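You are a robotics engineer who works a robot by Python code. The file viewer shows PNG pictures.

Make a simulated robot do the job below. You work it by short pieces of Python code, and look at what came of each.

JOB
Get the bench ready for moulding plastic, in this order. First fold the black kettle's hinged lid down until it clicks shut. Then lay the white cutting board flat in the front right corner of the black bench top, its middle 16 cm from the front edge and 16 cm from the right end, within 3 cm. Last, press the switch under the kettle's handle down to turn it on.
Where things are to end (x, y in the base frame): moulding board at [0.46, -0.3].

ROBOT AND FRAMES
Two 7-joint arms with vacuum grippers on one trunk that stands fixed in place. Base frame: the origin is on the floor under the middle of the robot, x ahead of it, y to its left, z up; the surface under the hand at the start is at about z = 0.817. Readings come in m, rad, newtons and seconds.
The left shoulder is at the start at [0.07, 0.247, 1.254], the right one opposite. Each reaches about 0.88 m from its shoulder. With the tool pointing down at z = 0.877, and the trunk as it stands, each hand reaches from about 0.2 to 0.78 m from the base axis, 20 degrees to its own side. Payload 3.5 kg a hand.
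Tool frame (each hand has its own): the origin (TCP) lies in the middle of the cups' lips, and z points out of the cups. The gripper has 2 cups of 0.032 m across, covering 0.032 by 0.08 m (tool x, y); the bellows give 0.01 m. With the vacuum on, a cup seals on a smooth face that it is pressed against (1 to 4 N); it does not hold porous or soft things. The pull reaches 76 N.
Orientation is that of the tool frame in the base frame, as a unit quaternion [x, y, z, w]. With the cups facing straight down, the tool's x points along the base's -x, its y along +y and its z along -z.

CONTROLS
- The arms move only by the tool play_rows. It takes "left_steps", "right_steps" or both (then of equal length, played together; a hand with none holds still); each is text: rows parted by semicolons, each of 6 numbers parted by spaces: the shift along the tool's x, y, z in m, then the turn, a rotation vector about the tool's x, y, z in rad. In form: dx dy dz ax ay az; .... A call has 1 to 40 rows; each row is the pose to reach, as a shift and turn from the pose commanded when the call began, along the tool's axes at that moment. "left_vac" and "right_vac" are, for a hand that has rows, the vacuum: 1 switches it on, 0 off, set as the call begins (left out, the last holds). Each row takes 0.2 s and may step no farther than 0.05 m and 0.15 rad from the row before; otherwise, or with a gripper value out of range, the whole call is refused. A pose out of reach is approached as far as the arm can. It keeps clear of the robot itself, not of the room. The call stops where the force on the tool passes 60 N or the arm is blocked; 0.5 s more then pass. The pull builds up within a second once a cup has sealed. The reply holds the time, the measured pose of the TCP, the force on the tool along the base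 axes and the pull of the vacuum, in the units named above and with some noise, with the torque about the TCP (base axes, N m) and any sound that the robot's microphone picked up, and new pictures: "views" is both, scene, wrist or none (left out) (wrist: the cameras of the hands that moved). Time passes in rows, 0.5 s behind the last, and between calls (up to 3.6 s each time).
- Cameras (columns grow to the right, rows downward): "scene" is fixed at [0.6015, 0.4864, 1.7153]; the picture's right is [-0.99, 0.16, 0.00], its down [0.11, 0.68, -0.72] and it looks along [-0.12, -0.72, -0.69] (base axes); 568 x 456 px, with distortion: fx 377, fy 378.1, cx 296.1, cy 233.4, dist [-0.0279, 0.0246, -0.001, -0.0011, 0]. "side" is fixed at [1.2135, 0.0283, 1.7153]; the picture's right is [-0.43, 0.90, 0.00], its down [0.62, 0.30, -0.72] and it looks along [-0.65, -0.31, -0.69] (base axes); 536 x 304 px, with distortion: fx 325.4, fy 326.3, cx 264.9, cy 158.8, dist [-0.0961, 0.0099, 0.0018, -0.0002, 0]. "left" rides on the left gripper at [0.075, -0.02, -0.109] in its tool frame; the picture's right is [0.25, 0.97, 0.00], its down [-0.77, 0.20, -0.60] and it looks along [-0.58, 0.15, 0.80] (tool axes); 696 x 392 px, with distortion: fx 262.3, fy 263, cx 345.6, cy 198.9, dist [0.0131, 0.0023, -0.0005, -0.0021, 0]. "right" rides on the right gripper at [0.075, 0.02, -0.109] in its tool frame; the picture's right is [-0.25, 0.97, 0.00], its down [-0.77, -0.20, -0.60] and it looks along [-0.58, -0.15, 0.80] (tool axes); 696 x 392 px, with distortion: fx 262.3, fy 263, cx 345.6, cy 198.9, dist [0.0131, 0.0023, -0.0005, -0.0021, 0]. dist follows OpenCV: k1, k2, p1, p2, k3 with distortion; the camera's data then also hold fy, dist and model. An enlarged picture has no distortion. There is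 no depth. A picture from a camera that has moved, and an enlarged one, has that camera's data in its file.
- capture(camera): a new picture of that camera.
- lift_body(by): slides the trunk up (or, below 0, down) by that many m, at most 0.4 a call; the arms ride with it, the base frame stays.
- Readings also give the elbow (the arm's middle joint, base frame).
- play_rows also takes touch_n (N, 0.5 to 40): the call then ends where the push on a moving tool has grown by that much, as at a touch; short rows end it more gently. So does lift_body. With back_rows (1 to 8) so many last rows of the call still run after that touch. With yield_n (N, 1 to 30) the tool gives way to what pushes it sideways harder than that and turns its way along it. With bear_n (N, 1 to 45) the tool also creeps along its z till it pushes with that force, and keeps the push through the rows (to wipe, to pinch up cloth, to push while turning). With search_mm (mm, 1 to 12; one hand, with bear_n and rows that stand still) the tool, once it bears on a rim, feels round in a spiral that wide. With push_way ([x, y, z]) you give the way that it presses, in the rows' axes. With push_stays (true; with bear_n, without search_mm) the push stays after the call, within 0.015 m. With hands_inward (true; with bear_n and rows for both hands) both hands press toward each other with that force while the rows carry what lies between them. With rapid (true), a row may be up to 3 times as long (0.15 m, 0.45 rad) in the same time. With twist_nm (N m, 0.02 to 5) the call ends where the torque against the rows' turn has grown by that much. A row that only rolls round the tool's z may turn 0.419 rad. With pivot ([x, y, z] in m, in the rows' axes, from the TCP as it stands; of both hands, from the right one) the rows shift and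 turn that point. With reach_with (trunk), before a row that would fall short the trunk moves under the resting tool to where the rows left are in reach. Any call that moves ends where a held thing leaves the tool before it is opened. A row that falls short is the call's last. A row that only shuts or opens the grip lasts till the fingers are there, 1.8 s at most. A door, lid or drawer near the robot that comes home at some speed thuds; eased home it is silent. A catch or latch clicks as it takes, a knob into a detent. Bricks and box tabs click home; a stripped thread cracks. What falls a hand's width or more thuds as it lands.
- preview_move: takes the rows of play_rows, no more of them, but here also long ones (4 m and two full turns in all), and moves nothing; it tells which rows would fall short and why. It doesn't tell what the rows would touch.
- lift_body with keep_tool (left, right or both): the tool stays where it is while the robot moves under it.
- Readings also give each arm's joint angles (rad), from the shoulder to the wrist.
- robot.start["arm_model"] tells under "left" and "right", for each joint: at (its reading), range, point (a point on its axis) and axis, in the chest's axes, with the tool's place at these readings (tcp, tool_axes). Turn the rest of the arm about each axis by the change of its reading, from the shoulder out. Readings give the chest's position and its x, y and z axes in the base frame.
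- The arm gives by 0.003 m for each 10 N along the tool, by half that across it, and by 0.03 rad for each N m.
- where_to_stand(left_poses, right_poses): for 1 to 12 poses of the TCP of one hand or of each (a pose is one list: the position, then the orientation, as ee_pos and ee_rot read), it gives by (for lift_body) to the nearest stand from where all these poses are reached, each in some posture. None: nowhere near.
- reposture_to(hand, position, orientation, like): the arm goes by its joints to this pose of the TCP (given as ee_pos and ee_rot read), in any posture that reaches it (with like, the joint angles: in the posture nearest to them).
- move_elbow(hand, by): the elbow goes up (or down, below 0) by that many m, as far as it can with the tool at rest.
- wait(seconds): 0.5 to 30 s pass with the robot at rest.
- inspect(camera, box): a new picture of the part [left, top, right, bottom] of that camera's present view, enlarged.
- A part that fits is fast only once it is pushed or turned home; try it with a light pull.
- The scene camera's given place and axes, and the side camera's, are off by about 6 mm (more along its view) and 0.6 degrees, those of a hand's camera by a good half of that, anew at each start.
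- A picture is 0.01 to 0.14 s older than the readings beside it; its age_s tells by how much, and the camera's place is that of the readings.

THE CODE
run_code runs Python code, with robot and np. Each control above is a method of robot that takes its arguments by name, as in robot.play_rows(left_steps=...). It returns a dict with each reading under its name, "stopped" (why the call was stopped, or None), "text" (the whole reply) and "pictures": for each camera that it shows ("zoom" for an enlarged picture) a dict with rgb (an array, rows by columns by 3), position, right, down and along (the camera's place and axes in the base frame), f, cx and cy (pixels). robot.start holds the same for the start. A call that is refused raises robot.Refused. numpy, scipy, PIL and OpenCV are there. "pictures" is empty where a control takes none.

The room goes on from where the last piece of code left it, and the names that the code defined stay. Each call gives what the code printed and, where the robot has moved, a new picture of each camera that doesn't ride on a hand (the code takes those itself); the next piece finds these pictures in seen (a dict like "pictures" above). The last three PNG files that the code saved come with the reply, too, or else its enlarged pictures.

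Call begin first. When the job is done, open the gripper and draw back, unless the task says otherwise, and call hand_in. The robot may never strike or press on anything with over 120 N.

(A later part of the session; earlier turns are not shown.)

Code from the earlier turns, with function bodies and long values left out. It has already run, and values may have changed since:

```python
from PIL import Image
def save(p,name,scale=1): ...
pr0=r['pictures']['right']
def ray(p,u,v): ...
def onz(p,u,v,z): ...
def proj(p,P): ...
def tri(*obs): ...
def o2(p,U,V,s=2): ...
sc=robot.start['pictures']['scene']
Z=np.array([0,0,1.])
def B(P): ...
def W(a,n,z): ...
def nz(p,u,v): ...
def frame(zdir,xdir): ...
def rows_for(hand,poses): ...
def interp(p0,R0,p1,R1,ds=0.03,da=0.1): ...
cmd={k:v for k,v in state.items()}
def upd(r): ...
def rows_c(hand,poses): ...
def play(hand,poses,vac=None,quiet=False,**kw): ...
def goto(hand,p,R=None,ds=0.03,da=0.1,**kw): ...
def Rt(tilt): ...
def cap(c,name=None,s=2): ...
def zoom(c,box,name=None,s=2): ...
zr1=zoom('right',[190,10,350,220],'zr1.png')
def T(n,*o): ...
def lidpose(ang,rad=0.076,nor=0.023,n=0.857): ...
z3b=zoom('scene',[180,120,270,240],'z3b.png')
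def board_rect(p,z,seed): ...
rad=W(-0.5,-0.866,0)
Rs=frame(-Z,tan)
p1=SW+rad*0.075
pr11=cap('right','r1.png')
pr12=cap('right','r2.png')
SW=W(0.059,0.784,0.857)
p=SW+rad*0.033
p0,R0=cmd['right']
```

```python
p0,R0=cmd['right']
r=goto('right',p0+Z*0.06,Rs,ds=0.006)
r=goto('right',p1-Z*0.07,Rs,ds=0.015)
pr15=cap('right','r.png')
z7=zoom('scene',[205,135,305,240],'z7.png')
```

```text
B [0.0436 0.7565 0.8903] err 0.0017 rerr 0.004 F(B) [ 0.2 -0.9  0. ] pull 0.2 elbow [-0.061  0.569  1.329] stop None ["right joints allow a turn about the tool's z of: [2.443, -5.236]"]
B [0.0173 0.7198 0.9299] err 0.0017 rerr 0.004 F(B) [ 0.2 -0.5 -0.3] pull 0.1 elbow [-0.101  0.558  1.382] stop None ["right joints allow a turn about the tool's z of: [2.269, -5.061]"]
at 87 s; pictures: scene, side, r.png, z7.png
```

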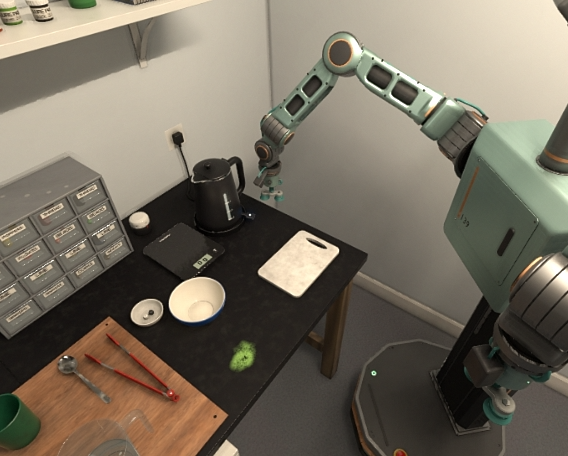

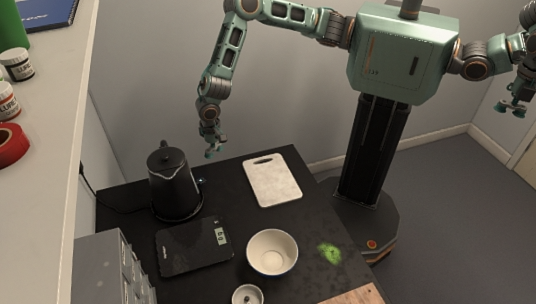

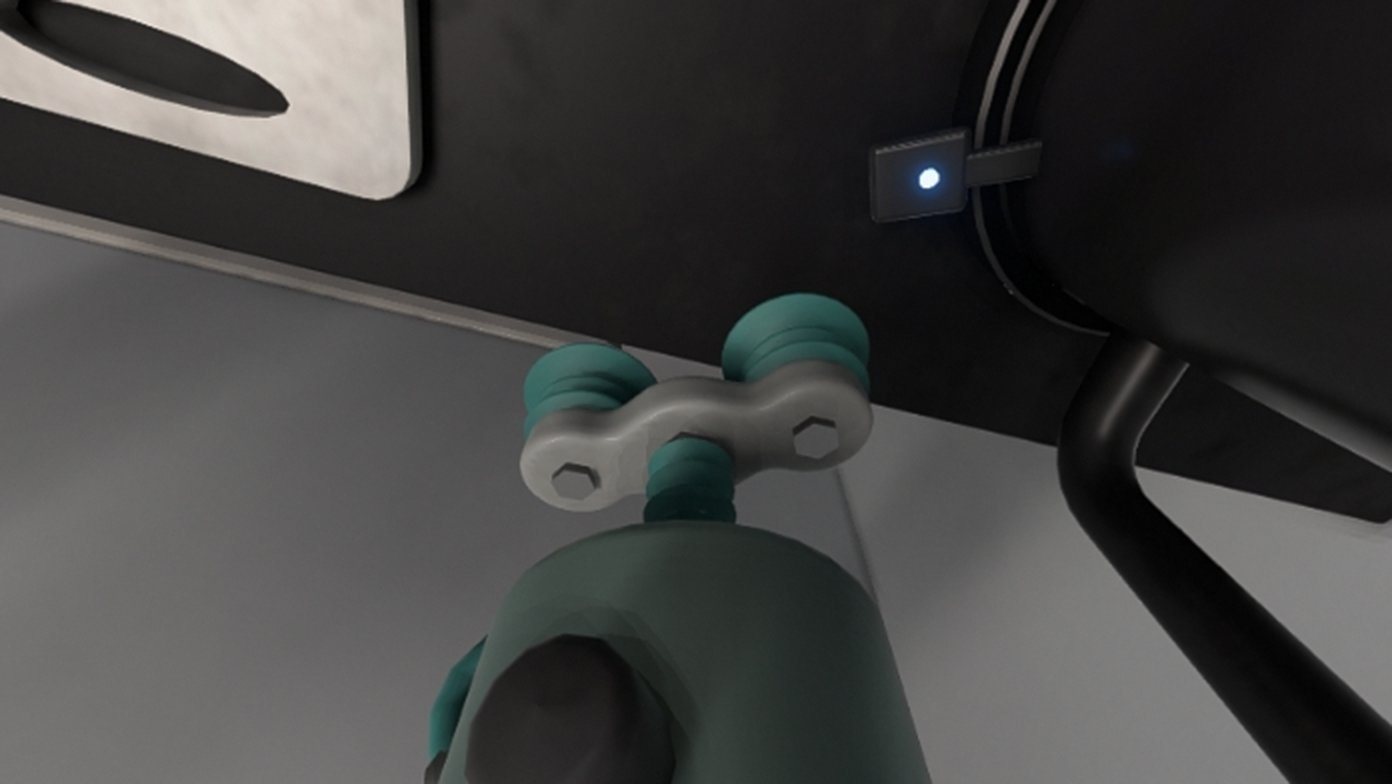

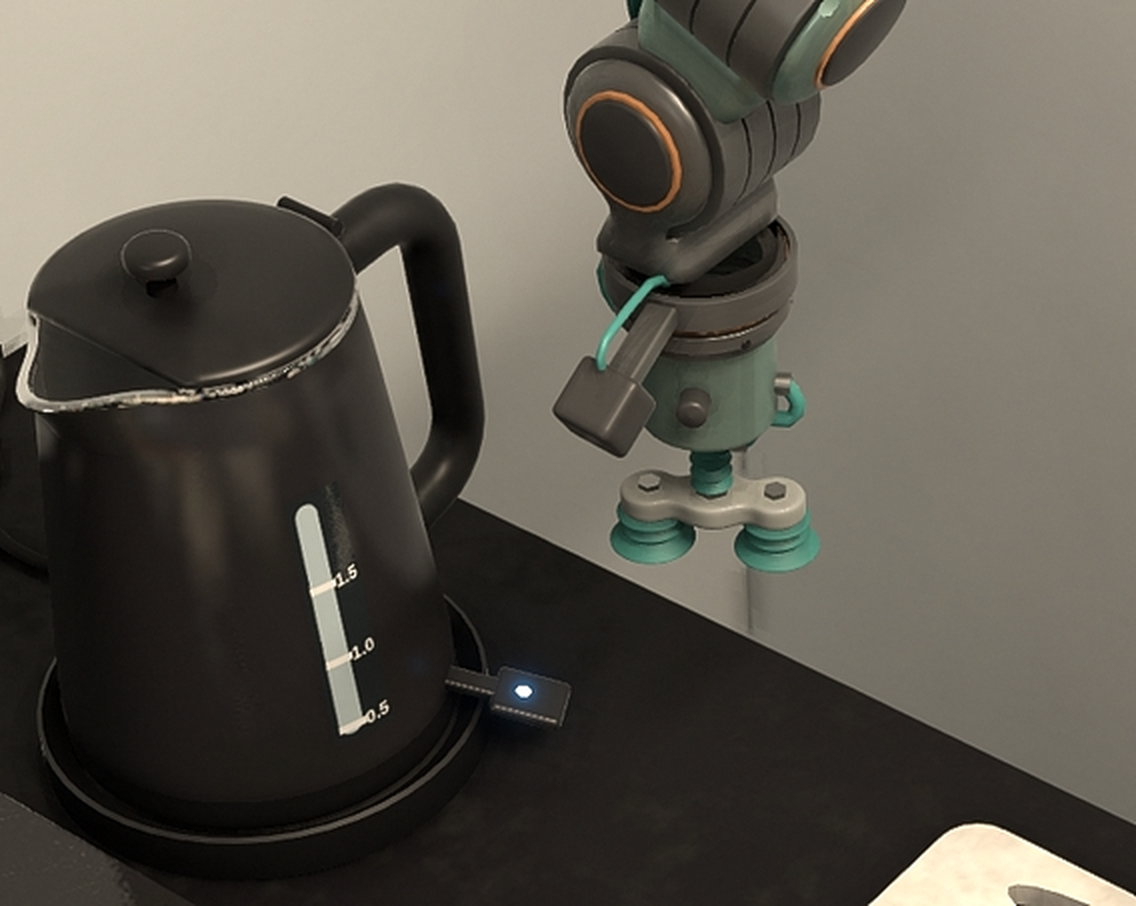

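```python
r=goto('right',W(-0.01,0.64,1.14),Rs)
z9=zoom('scene',[175,140,375,310],'z9.png')
seed=W(0.113,0.537,0.829)
s1=cap('scene'); s2=cap('side')
for nm,p in dict(sc=s1,sd=s2).items():
    c=board_rect(p,0.829,seed)[0]; print(nm,W(c[0],c[1],0)[:2])
Image.fromarray(np.hstack([sc['rgb'],s1['rgb']])).save('cmp.png')
print(r['right_pull'],r['left_pull'])
```

```text
B [-0.0103  0.6419  1.1388] err 0.0023 rerr 0.006 F(B) [-0.7 -0.8 -0.2] pull 0.1 elbow [-0.183  0.452  1.526] stop None ["right joints allow a turn about the tool's z of: [2.094, -4.363]"]
sc [ 0.4617 -0.3095]
sd [ 0.46   -0.3065]
0.1 0.1
at 89 s; pictures: scene, side, z9.png, cmp.png
```

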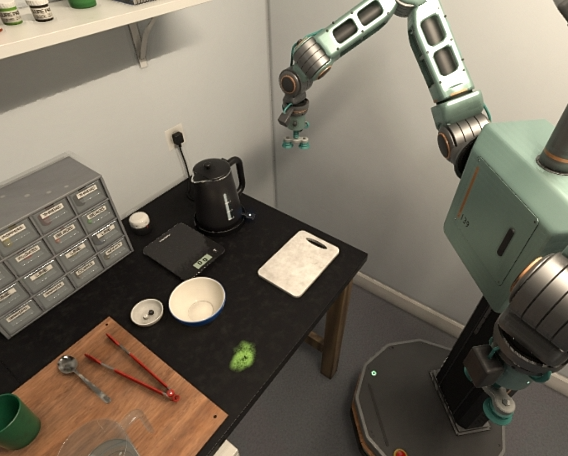

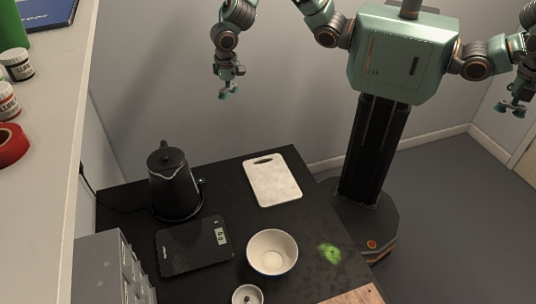

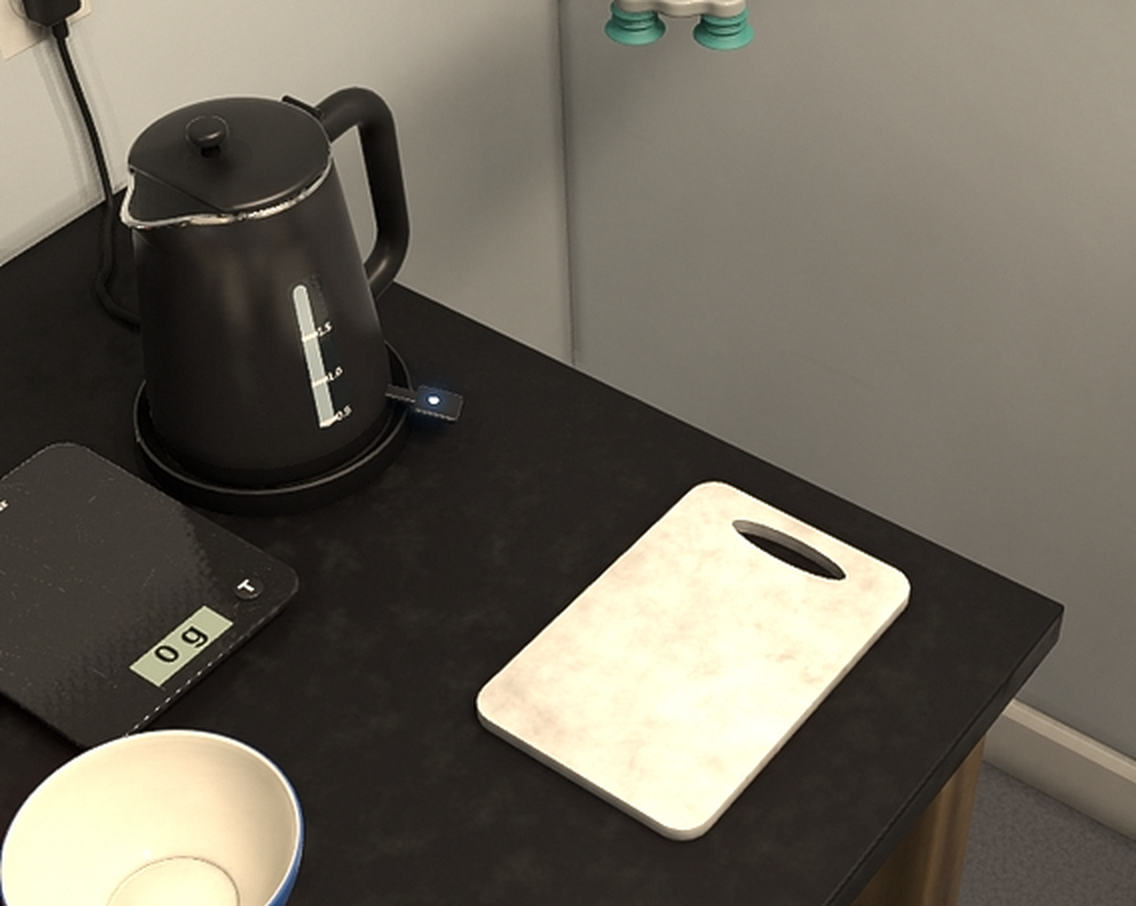

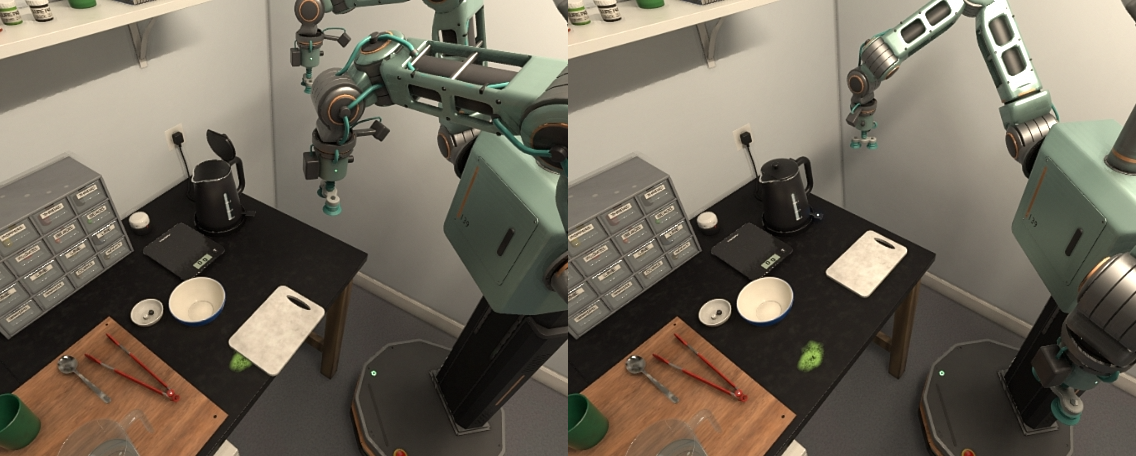

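Request:
hand_in()

```text
Handed in.
```

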